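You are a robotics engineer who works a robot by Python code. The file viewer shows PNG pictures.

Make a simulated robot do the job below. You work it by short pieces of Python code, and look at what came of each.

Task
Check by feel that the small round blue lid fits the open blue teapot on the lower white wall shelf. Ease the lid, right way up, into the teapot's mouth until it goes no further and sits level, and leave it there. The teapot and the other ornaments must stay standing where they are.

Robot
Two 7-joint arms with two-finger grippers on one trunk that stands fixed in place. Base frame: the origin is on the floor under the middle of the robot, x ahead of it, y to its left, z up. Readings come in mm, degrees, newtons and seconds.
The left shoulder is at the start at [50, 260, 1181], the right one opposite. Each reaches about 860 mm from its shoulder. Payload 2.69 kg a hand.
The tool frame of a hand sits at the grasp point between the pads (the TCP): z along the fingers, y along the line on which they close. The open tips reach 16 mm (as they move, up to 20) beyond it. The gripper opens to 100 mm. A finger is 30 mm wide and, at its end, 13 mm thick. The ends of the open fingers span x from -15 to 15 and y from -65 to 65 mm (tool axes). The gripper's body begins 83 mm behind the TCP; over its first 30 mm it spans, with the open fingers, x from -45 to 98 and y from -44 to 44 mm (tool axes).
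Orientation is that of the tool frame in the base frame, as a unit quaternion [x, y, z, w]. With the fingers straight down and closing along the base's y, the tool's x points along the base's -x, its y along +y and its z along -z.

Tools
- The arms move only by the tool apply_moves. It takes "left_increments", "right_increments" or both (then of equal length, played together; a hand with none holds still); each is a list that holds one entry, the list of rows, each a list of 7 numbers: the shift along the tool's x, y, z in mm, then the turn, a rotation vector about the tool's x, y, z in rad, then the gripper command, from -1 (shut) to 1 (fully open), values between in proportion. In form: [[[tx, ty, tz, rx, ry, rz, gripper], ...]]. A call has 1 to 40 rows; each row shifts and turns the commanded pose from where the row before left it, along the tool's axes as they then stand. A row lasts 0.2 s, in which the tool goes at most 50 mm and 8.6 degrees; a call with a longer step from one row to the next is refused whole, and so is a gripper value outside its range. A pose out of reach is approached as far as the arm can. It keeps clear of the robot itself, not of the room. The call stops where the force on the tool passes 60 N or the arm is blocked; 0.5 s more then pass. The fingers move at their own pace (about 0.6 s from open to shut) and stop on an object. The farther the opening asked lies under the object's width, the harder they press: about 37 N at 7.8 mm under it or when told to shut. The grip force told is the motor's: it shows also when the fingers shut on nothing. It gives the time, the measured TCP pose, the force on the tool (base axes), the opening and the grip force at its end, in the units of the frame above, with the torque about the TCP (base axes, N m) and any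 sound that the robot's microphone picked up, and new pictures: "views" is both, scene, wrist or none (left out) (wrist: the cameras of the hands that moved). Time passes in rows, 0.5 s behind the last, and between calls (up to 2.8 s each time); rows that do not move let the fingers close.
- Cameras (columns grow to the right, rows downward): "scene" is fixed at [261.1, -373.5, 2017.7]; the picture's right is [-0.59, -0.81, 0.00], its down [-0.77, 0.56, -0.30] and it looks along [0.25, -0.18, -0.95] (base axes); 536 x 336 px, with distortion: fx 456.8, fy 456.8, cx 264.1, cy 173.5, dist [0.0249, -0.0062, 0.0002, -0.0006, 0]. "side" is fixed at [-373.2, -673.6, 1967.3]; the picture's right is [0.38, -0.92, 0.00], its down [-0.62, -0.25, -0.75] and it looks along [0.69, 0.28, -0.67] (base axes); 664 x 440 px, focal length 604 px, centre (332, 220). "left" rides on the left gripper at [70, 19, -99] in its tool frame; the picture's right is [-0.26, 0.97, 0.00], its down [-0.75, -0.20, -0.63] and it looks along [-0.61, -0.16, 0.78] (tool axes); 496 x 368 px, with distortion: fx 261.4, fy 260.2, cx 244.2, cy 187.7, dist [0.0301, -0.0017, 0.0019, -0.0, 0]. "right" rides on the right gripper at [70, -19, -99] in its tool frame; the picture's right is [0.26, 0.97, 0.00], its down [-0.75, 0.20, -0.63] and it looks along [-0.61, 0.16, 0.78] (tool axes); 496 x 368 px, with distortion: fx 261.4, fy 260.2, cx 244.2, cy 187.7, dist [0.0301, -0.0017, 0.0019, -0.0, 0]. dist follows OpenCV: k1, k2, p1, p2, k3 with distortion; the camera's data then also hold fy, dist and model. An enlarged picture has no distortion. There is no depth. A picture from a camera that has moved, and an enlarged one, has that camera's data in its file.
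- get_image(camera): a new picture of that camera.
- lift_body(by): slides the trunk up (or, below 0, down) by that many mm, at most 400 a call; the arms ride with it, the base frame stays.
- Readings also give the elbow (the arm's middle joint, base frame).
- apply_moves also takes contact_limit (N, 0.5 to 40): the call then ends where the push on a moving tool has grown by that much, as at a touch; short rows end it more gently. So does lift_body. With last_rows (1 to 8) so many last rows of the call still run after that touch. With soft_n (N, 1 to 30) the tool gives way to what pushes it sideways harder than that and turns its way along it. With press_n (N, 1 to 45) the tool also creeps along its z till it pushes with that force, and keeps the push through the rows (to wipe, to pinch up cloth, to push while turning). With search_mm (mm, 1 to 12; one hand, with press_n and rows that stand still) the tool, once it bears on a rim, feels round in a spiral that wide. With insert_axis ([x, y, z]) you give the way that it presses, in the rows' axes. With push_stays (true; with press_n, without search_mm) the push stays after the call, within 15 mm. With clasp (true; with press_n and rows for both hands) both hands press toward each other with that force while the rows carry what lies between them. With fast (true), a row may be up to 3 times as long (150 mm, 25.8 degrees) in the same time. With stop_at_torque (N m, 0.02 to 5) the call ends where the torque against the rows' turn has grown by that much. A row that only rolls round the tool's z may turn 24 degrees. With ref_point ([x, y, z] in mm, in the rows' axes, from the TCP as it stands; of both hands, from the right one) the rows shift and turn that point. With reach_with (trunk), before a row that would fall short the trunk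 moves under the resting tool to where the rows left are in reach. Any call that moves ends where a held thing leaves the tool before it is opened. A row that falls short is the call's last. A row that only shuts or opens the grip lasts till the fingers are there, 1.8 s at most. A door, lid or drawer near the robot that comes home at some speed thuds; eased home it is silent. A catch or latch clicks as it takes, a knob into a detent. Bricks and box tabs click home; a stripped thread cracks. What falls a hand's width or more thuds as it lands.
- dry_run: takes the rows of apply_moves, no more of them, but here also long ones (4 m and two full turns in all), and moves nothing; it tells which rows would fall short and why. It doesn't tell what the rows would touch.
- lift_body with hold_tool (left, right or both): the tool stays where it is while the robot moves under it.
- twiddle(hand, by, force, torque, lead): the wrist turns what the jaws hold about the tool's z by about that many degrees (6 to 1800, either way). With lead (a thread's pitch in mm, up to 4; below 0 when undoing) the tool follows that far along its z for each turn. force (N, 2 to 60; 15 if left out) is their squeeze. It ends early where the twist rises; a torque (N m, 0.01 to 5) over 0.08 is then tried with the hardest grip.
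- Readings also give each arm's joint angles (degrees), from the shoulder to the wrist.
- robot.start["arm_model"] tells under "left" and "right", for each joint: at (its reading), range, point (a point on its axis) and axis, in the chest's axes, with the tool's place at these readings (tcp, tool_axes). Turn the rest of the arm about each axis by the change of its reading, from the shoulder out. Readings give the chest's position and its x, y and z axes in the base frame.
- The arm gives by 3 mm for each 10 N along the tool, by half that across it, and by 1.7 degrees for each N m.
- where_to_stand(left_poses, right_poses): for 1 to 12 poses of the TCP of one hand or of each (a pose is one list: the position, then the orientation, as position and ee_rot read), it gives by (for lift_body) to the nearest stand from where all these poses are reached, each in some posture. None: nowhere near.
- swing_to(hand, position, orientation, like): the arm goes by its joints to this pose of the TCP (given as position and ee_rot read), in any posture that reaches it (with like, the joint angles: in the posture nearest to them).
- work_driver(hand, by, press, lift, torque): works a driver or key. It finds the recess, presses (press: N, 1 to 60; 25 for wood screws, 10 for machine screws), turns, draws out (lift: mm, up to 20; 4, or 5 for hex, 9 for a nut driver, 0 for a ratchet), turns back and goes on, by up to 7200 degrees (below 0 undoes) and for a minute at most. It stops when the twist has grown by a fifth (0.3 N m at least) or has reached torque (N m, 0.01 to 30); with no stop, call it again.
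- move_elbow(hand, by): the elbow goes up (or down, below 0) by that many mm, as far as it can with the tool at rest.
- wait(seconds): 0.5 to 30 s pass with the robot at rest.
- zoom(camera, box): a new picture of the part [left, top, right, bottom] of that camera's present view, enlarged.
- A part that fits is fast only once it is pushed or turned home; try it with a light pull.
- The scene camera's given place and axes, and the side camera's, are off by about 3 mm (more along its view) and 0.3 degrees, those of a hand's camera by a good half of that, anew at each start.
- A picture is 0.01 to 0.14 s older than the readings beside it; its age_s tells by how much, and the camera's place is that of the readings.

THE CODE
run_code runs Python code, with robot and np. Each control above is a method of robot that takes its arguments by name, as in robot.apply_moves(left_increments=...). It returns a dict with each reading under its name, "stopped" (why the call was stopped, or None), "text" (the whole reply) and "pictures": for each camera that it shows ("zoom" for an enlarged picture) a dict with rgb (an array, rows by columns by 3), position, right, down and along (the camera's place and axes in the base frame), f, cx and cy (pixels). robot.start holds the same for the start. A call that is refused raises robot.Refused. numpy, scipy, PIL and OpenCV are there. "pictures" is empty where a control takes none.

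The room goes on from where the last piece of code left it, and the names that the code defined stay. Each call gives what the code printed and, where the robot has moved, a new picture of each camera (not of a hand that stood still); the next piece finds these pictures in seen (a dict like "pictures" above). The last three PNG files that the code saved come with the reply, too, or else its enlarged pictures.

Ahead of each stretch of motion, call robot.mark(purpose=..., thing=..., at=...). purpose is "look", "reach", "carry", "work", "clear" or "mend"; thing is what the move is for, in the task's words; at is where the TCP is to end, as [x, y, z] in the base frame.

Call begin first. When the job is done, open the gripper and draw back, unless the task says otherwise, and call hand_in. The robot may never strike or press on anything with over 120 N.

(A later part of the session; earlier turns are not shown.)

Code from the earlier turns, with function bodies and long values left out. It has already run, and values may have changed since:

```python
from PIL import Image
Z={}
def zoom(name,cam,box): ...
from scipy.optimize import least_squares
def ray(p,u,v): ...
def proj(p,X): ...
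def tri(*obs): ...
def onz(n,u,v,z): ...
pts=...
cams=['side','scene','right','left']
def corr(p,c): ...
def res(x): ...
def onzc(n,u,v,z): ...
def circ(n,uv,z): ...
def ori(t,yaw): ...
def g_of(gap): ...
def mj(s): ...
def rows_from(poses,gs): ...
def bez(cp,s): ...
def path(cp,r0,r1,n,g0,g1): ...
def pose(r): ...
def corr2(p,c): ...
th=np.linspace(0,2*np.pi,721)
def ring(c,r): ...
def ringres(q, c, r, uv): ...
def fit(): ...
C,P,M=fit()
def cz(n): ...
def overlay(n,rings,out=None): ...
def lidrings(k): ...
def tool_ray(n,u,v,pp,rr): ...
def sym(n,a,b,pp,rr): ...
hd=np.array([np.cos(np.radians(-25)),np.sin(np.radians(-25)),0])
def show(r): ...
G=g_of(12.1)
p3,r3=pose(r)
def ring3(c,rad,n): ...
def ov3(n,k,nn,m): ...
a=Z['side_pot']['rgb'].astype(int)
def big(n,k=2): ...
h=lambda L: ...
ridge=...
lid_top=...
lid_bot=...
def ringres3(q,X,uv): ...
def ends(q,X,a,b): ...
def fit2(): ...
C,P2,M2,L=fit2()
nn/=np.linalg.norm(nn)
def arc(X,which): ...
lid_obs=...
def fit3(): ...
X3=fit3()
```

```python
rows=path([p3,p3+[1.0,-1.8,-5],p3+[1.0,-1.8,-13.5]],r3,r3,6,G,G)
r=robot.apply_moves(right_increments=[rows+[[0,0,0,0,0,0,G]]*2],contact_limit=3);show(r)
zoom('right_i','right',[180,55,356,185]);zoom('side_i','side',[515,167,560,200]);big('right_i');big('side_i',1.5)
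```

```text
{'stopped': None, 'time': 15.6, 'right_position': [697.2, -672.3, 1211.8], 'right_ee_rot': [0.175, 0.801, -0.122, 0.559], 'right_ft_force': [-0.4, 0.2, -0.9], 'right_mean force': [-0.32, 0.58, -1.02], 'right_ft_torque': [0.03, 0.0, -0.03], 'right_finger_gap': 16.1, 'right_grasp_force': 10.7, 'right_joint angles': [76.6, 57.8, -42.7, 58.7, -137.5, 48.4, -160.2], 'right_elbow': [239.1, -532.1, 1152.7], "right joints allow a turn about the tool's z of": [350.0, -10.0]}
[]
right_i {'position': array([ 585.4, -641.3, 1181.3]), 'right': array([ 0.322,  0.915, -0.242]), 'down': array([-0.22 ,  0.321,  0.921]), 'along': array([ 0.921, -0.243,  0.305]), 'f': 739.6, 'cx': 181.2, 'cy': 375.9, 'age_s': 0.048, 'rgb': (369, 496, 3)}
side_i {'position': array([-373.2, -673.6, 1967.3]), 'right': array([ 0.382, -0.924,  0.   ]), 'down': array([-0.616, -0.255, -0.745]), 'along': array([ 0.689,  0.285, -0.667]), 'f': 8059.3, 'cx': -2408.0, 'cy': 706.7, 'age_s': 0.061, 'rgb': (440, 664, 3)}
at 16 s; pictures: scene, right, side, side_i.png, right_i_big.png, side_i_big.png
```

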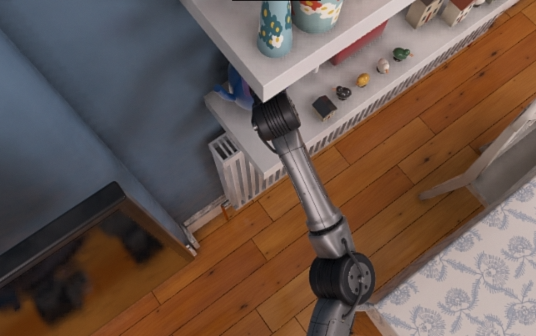

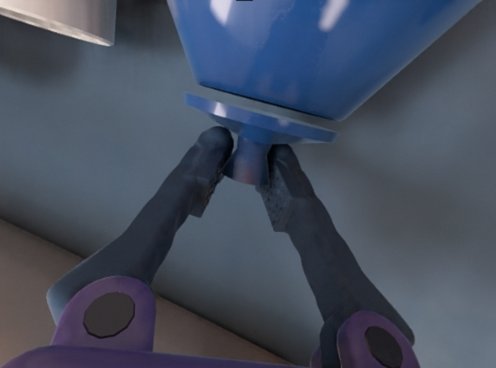

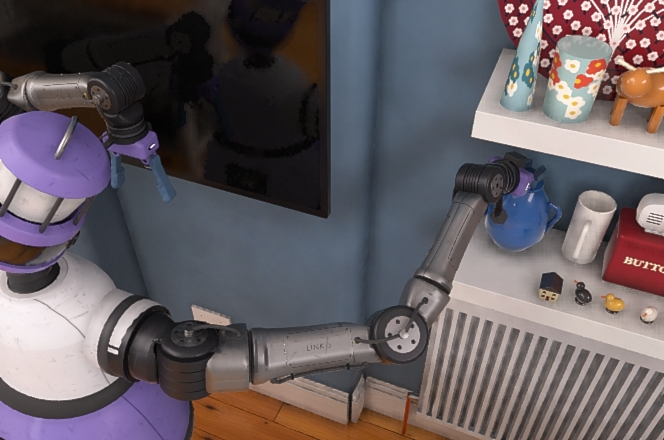

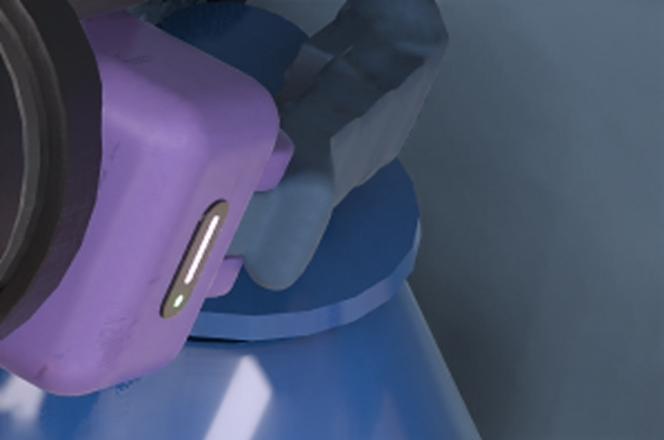

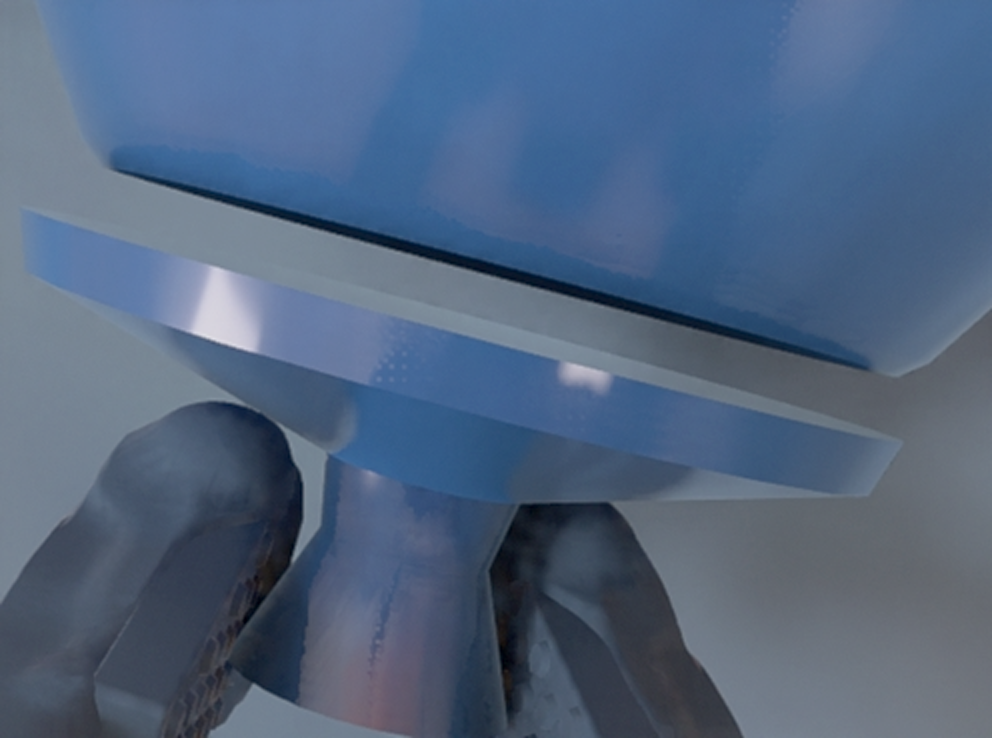

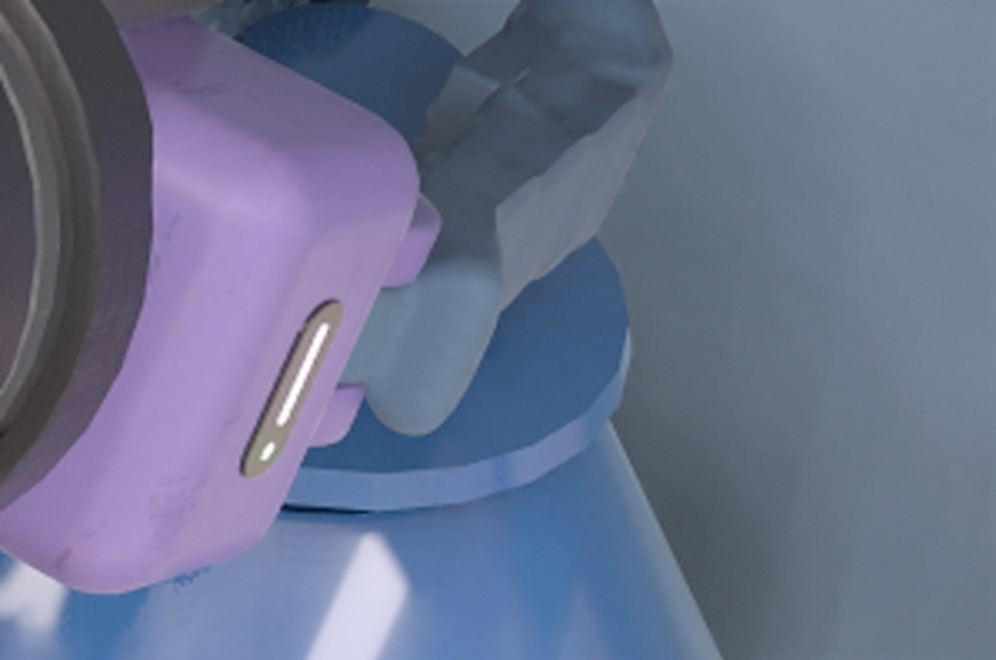

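```python
def center_from_ends(n,a,b,rad):
    q=cz(n);o,d1=ray(q,*a);_,d2=ray(q,*b)
    a1,a2=np.arctan2(d1[1],d1[0]),np.arctan2(d2[1],d2[0]);half=abs(a1-a2)/2;D=rad/np.sin(half);am=(a1+a2)/2
    zs=[o[2]+D*np.cos(half)*d[2]/np.hypot(d[0],d[1]) for d in(d1,d2)]
    return np.r_[o[0]+D*np.cos(am),o[1]+D*np.sin(am),zs,D,np.degrees(am)]
print('lid',center_from_ends('right_i',*h([(22,208),(903,443)]),33.33))
print('ridge',center_from_ends('right_i',*h([(109,168),(897,377)]),30.22))
print('outer',center_from_ends('right_i',*h([(88,143),(930,363)]),32.5))
print('lid prev',center_from_ends('right_h2',*h([(22,359),(903,594)]),33.33))
print('ridge prev',center_from_ends('right_h2',*h([(100,103),(920,320)]),30.22))
def circ2(n,uv,z,rad=None):
    Q=np.array([onzc(n,u,v,z)[:2] for u,v in uv])
    if rad is None: return circ(n,uv,z)
    s=least_squares(lambda a:np.linalg.norm(Q-a,axis=1)-rad,M2[:2]);return s.x,s.fun
print('side ridge',circ2('side_mouth',ridge[0][1],M2[2]))
print('side lid',circ2('side_i',[(192,335),(248,341),(300,336),(345,324),(385,303),(408,275)],M2[2]+3.7,33.2),circ2('side_i',[(200,310),(248,315),(300,311),(345,299),(385,279),(412,247),(420,215),(412,180),(398,158)],M2[2]+7.7,33.2))
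```

```text
lid [ 694.502 -670.833 1180.76  1180.888  117.599  -15.13 ]
ridge [ 696.931 -669.598 1176.652 1176.687  119.635  -14.255]
outer [ 698.758 -670.024 1175.354 1175.179  121.512  -14.237]
lid prev [ 693.696 -667.561 1194.92  1194.957  117.597  -15.142]
ridge prev [ 695.31  -669.563 1177.405 1177.157  119.687  -15.865]
side ridge (array([ 695.545, -669.28 ,   29.995]), np.float64(0.3831387315770769))
side lid (array([ 695.371, -671.493]), array([-0.06 ,  0.186, -0.108, -0.112,  0.12 , -0.021])) (array([ 696.447, -670.663]), array([-0.175,  0.089, -0.039, -0.13 ,  0.14 ,  0.101,  0.126,  0.002,
       -0.281]))
at 16 s; pictures: none, as the robot has not moved
```

```python
p4,r4=pose(r)
c=np.array([0.9,1.4,0])
robot.mark(purpose='work',thing="lid into the teapot's mouth",at=[float(v) for v in p4+c-[0,0,5]])
ps=[p4,p4+c*.5-[0,0,.6],p4+c-[0,0,1.2]]+[p4+c-[0,0,1.2+.6*i] for i in range(1,13)]
rows=rows_from([(p,r4) for p in ps],[G]*len(ps))
r=robot.apply_moves(right_increments=[rows],contact_limit=3);show(r)
zoom('right_j','right',[180,55,356,185]);zoom('side_j','side',[515,167,560,200]);big('right_j');big('side_j',1.5)
```

```text
{'stopped': "stopped in row 13 (right hand): the force on the tool changed by as much as was asked; the commanded pose now lies on the row's line, as far along as the tool got", 'time': 18.6, 'right_position': [697.0, -670.5, 1207.1], 'right_ee_rot': [0.175, 0.801, -0.123, 0.56], 'right_ft_force': [0.6, 0.1, -0.3], 'right_ft_torque': [0.01, -0.01, -0.01], 'right_finger_gap': 16.1, 'right_grasp_force': 11.2, 'right_joint angles': [75.8, 58.1, -42.9, 59.4, -137.9, 48.0, -159.2], 'right_elbow': [233.4, -533.5, 1150.0], "right joints allow a turn about the tool's z of": [350.0, -20.0]}
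["stopped in row 13 (right hand): the force on the tool changed by as much as was asked; the commanded pose now lies on the row's line, as far along as the tool got"]
right_j {'position': array([ 583.5, -639. , 1174.9]), 'right': array([ 0.323,  0.915, -0.243]), 'down': array([-0.218,  0.322,  0.921]), 'along': array([ 0.921, -0.244,  0.303]), 'f': 739.6, 'cx': 181.2, 'cy': 375.9, 'age_s': 0.054, 'rgb': (369, 496, 3)}
side_j {'position': array([-373.2, -673.6, 1967.3]), 'right': array([ 0.382, -0.924,  0.   ]), 'down': array([-0.616, -0.255, -0.745]), 'along': array([ 0.689,  0.285, -0.667]), 'f': 8059.3, 'cx': -2408.0, 'cy': 706.7, 'age_s': 0.1, 'rgb': (440, 664, 3)}
at 19 s; pictures: scene, right, side, side_j.png, right_j_big.png, side_j_big.png
```

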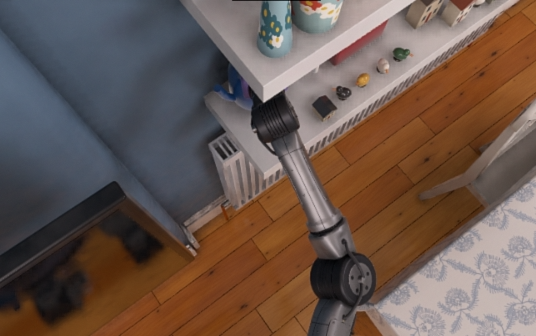

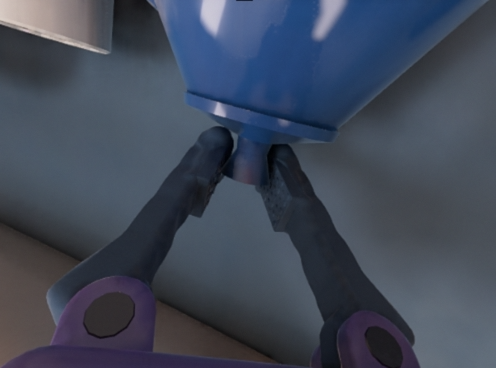

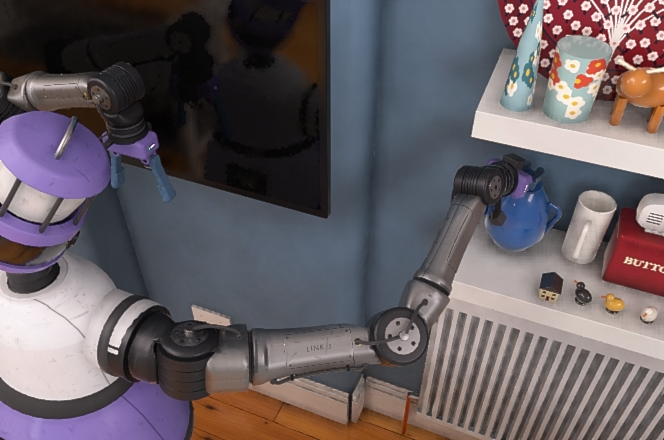

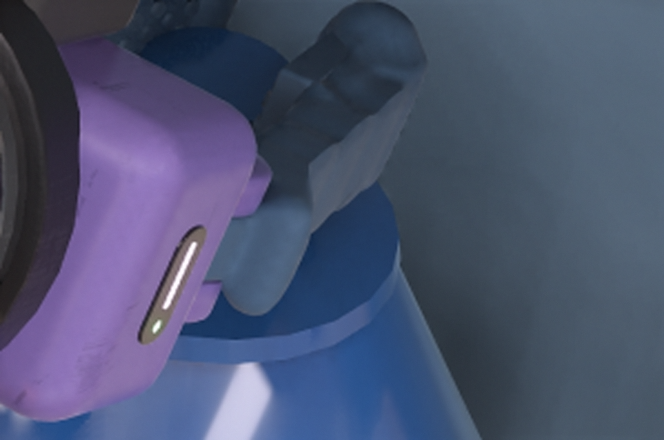

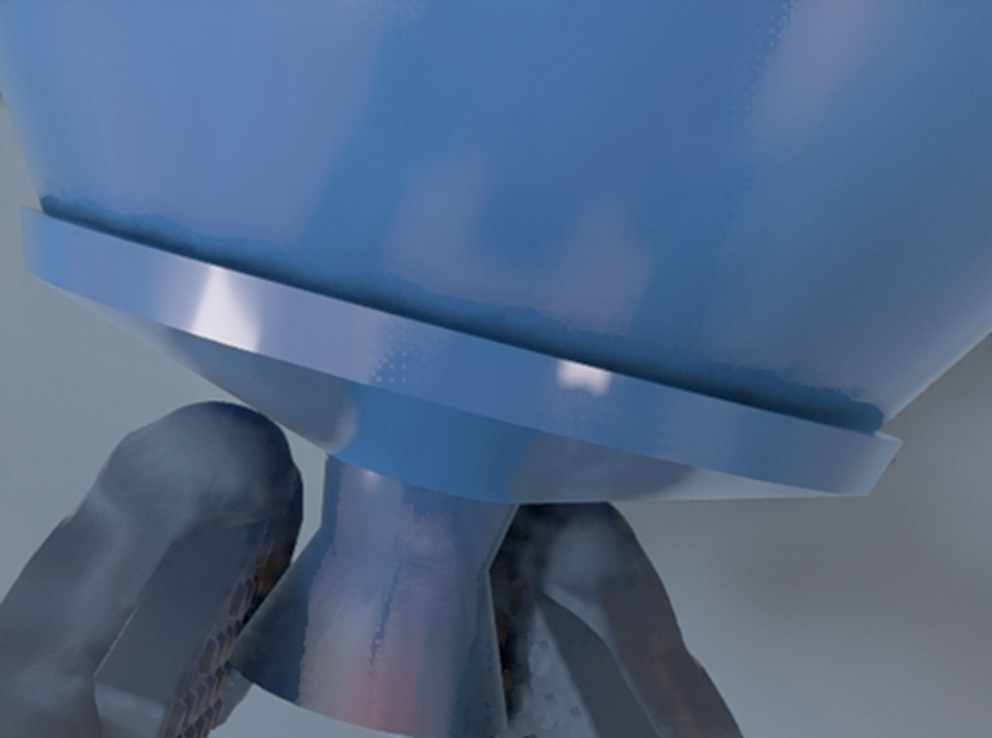

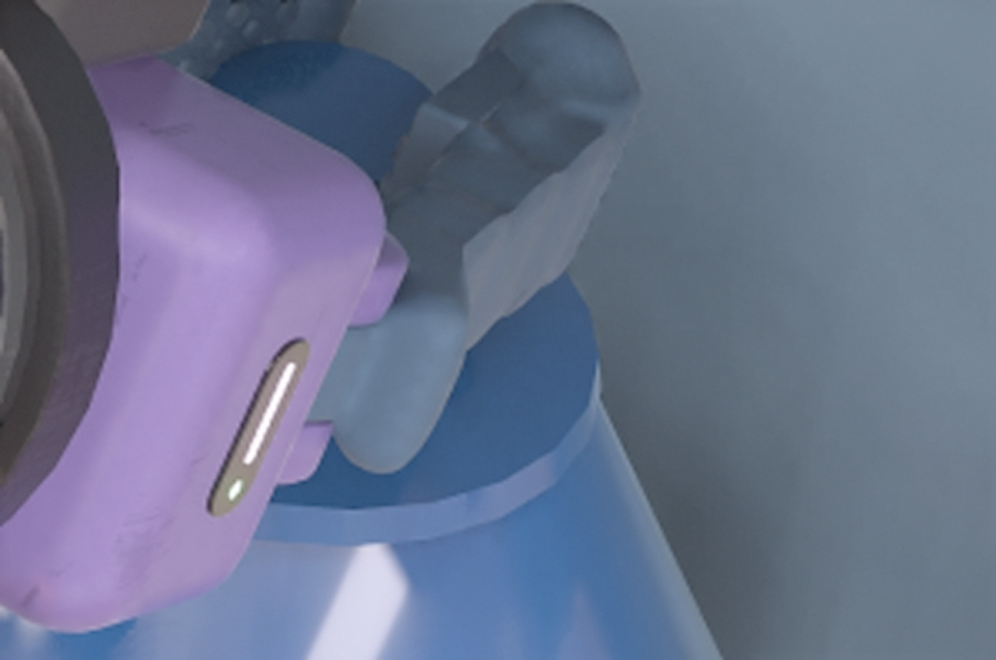

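```python
w=robot.wait(seconds=0.6);show(w)
print('side lid',circ2('side_j',[(172,358),(225,363),(280,359),(325,346),(365,324),(390,296)],M2[2],33.2),circ2('side_j',[(180,334),(225,339),(280,335),(325,323),(365,301),(392,268),(400,240),(392,203),(379,182)],M2[2]+4,33.2))
print('side knob',circ2('side_j',[(143,52),(170,34),(205,27),(245,35),(275,50),(287,63)],M2[2]+30,12))
print('lid',center_from_ends('right_j',*h([(22,208),(903,443)]),33.33))
print('pot',center_from_ends('right_j',*h([(46,213),(875,432)]),31))
zoom('side_pot4','side',[465,165,585,255])
b=Z['side_pot4']['rgb'].astype(int)
Image.fromarray(np.clip(128+3*(a-b),0,255).astype(np.uint8)).save('diff.png')
```

```text
{'stopped': None, 'time': 19.2, 'right_position': [697.0, -670.5, 1207.1], 'right_ee_rot': [0.175, 0.801, -0.123, 0.56], 'right_ft_force': [-1.1, 0.6, 1.1], 'right_mean force': [-0.25, -0.14, -0.06], 'right_ft_torque': [-0.02, -0.01, 0.01], 'right_finger_gap': 16.1, 'right_grasp_force': 11.3, 'right_joint angles': [75.8, 58.1, -42.9, 59.4, -137.9, 48.1, -159.2], 'right_elbow': [233.4, -533.5, 1150.0]}
[]
side lid (array([ 693.507, -669.564]), array([ 0.055,  0.067,  0.002, -0.191, -0.052,  0.165])) (array([ 694.274, -668.754]), array([-0.137,  0.145,  0.017, -0.06 , -0.051, -0.025,  0.17 ,  0.059,
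       -0.172]))
side knob (array([ 693.399, -669.229]), array([-0.035, -0.346,  0.285,  0.117,  0.062, -0.327]))
lid [ 692.546 -668.695 1174.28  1174.334  117.59   -15.215]
pot [ 690.78  -668.425 1174.178 1174.091  115.815  -15.315]
side_pot4 {'position': array([-373.2, -673.6, 1967.3]), 'right': array([ 0.382, -0.924,  0.   ]), 'down': array([-0.616, -0.255, -0.745]), 'along': array([ 0.689,  0.285, -0.667]), 'f': 2955.1, 'cx': -611.6, 'cy': 268.9, 'age_s': 0.1, 'rgb': (440, 664, 3)}
at 19 s; pictures: scene, side, side_pot4.png, diff.png
```

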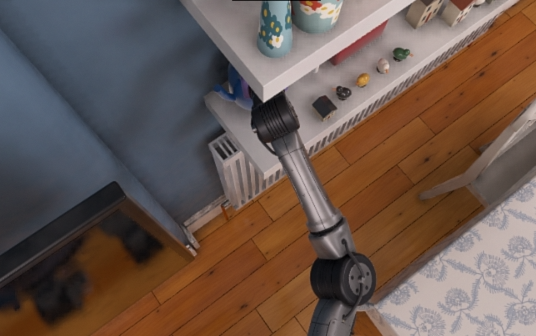

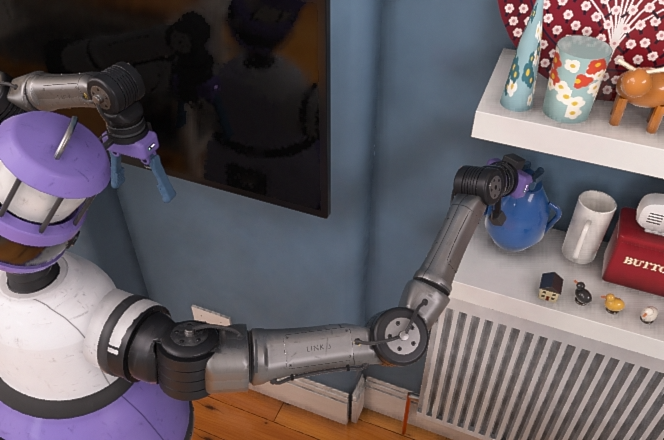

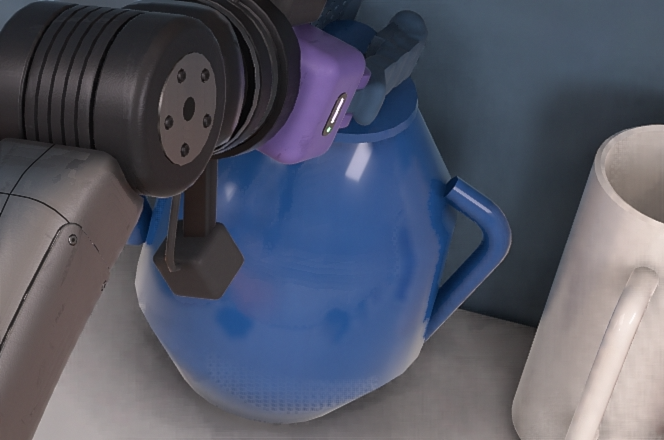

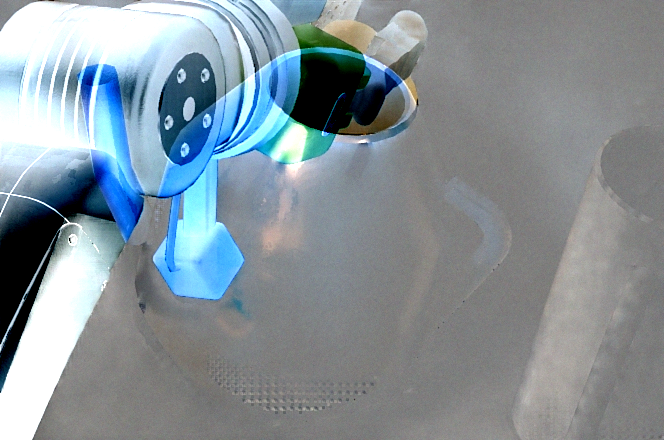

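```python
p5,r5=pose(w);end=p5-215*hd+[0,0,12]
rows=[[0,0,0,0,0,0,g_of(g)] for g in (22,34,48,60)]+path([p5,p5-50*hd+[0,0,15],end],r5,r5,12,.2,.2)
d=robot.dry_run(right_increments=[rows])['text'];print(d)
if 'every row' in d:
    robot.mark(purpose='clear',thing='small round blue lid',at=[float(v) for v in end])
    r=robot.apply_moves(right_increments=[rows]);show(r)
    zoom('side_end','side',[496,160,556,200]);zoom('side_pot5','side',[465,165,585,255]);zoom('right_end','right',[165,45,285,135])
```

```text
every row is in reach
{'stopped': None, 'time': 23.9, 'right_position': [502.4, -581.0, 1218.2], 'right_ee_rot': [0.175, 0.8, -0.123, 0.56], 'right_ft_force': [0.1, 0.5, 0.7], 'right_ft_torque': [0.0, 0.01, 0.0], 'right_finger_gap': 60.0, 'right_grasp_force': 0.0, 'right_joint angles': [58.9, 97.7, -42.1, 115.0, -132.5, 55.6, -123.7], 'right_elbow': [28.5, -590.5, 1211.1], "right joints allow a turn about the tool's z of": [300.0, -50.0]}
[]
side_end {'position': array([-373.2, -673.6, 1967.3]), 'right': array([ 0.382, -0.924,  0.   ]), 'down': array([-0.616, -0.255, -0.745]), 'along': array([ 0.689,  0.285, -0.667]), 'f': 6648.9, 'cx': -1802.0, 'cy': 660.0, 'age_s': 0.098, 'rgb': (440, 664, 3)}
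side_pot5 {'position': array([-373.2, -673.6, 1967.3]), 'right': array([ 0.382, -0.924,  0.   ]), 'down': array([-0.616, -0.255, -0.745]), 'along': array([ 0.689,  0.285, -0.667]), 'f': 2955.1, 'cx': -611.6, 'cy': 268.9, 'age_s': 0.098, 'rgb': (440, 664, 3)}
right_end {'position': array([ 389.4, -547.9, 1186. ]), 'right': array([ 0.323,  0.914, -0.243]), 'down': array([-0.22 ,  0.323,  0.921]), 'along': array([ 0.92 , -0.244,  0.305]), 'f': 1074.3, 'cx': 326.4, 'cy': 585.9, 'age_s': 0.052, 'rgb': (369, 496, 3)}
at 24 s; pictures: scene, right, side, side_end.png, side_pot5.png, right_end.png
```

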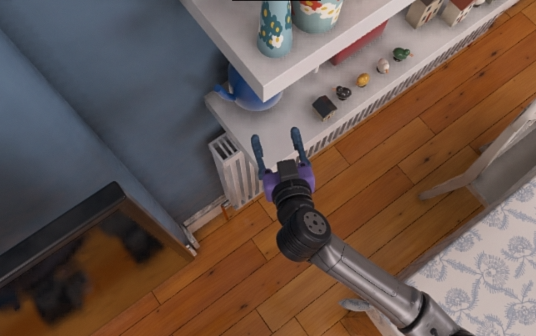

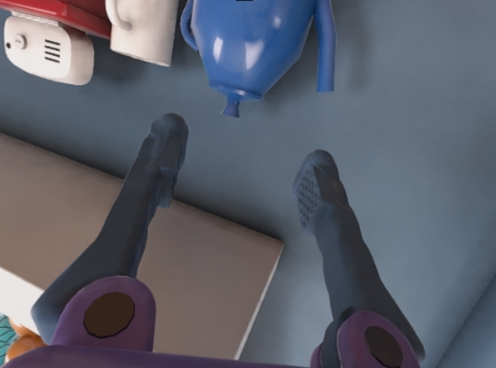

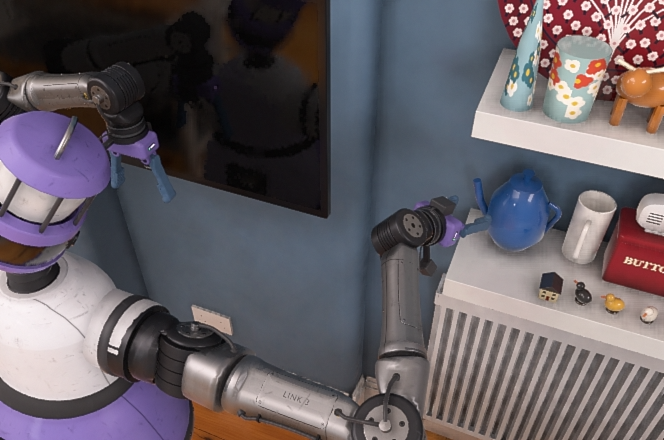

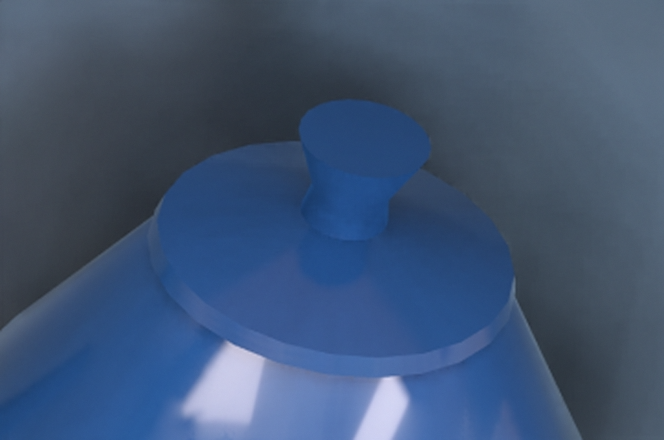

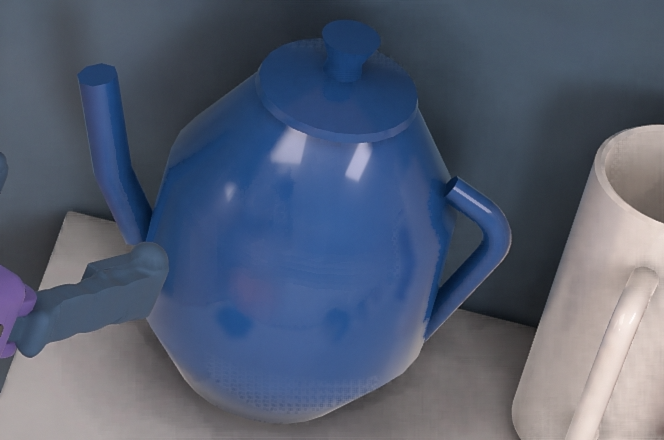

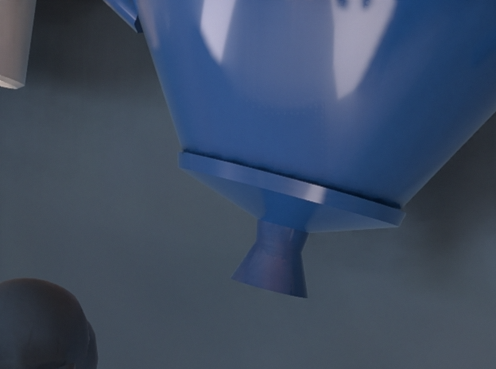

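Request:
hand_in()

```text
Handed in.
```

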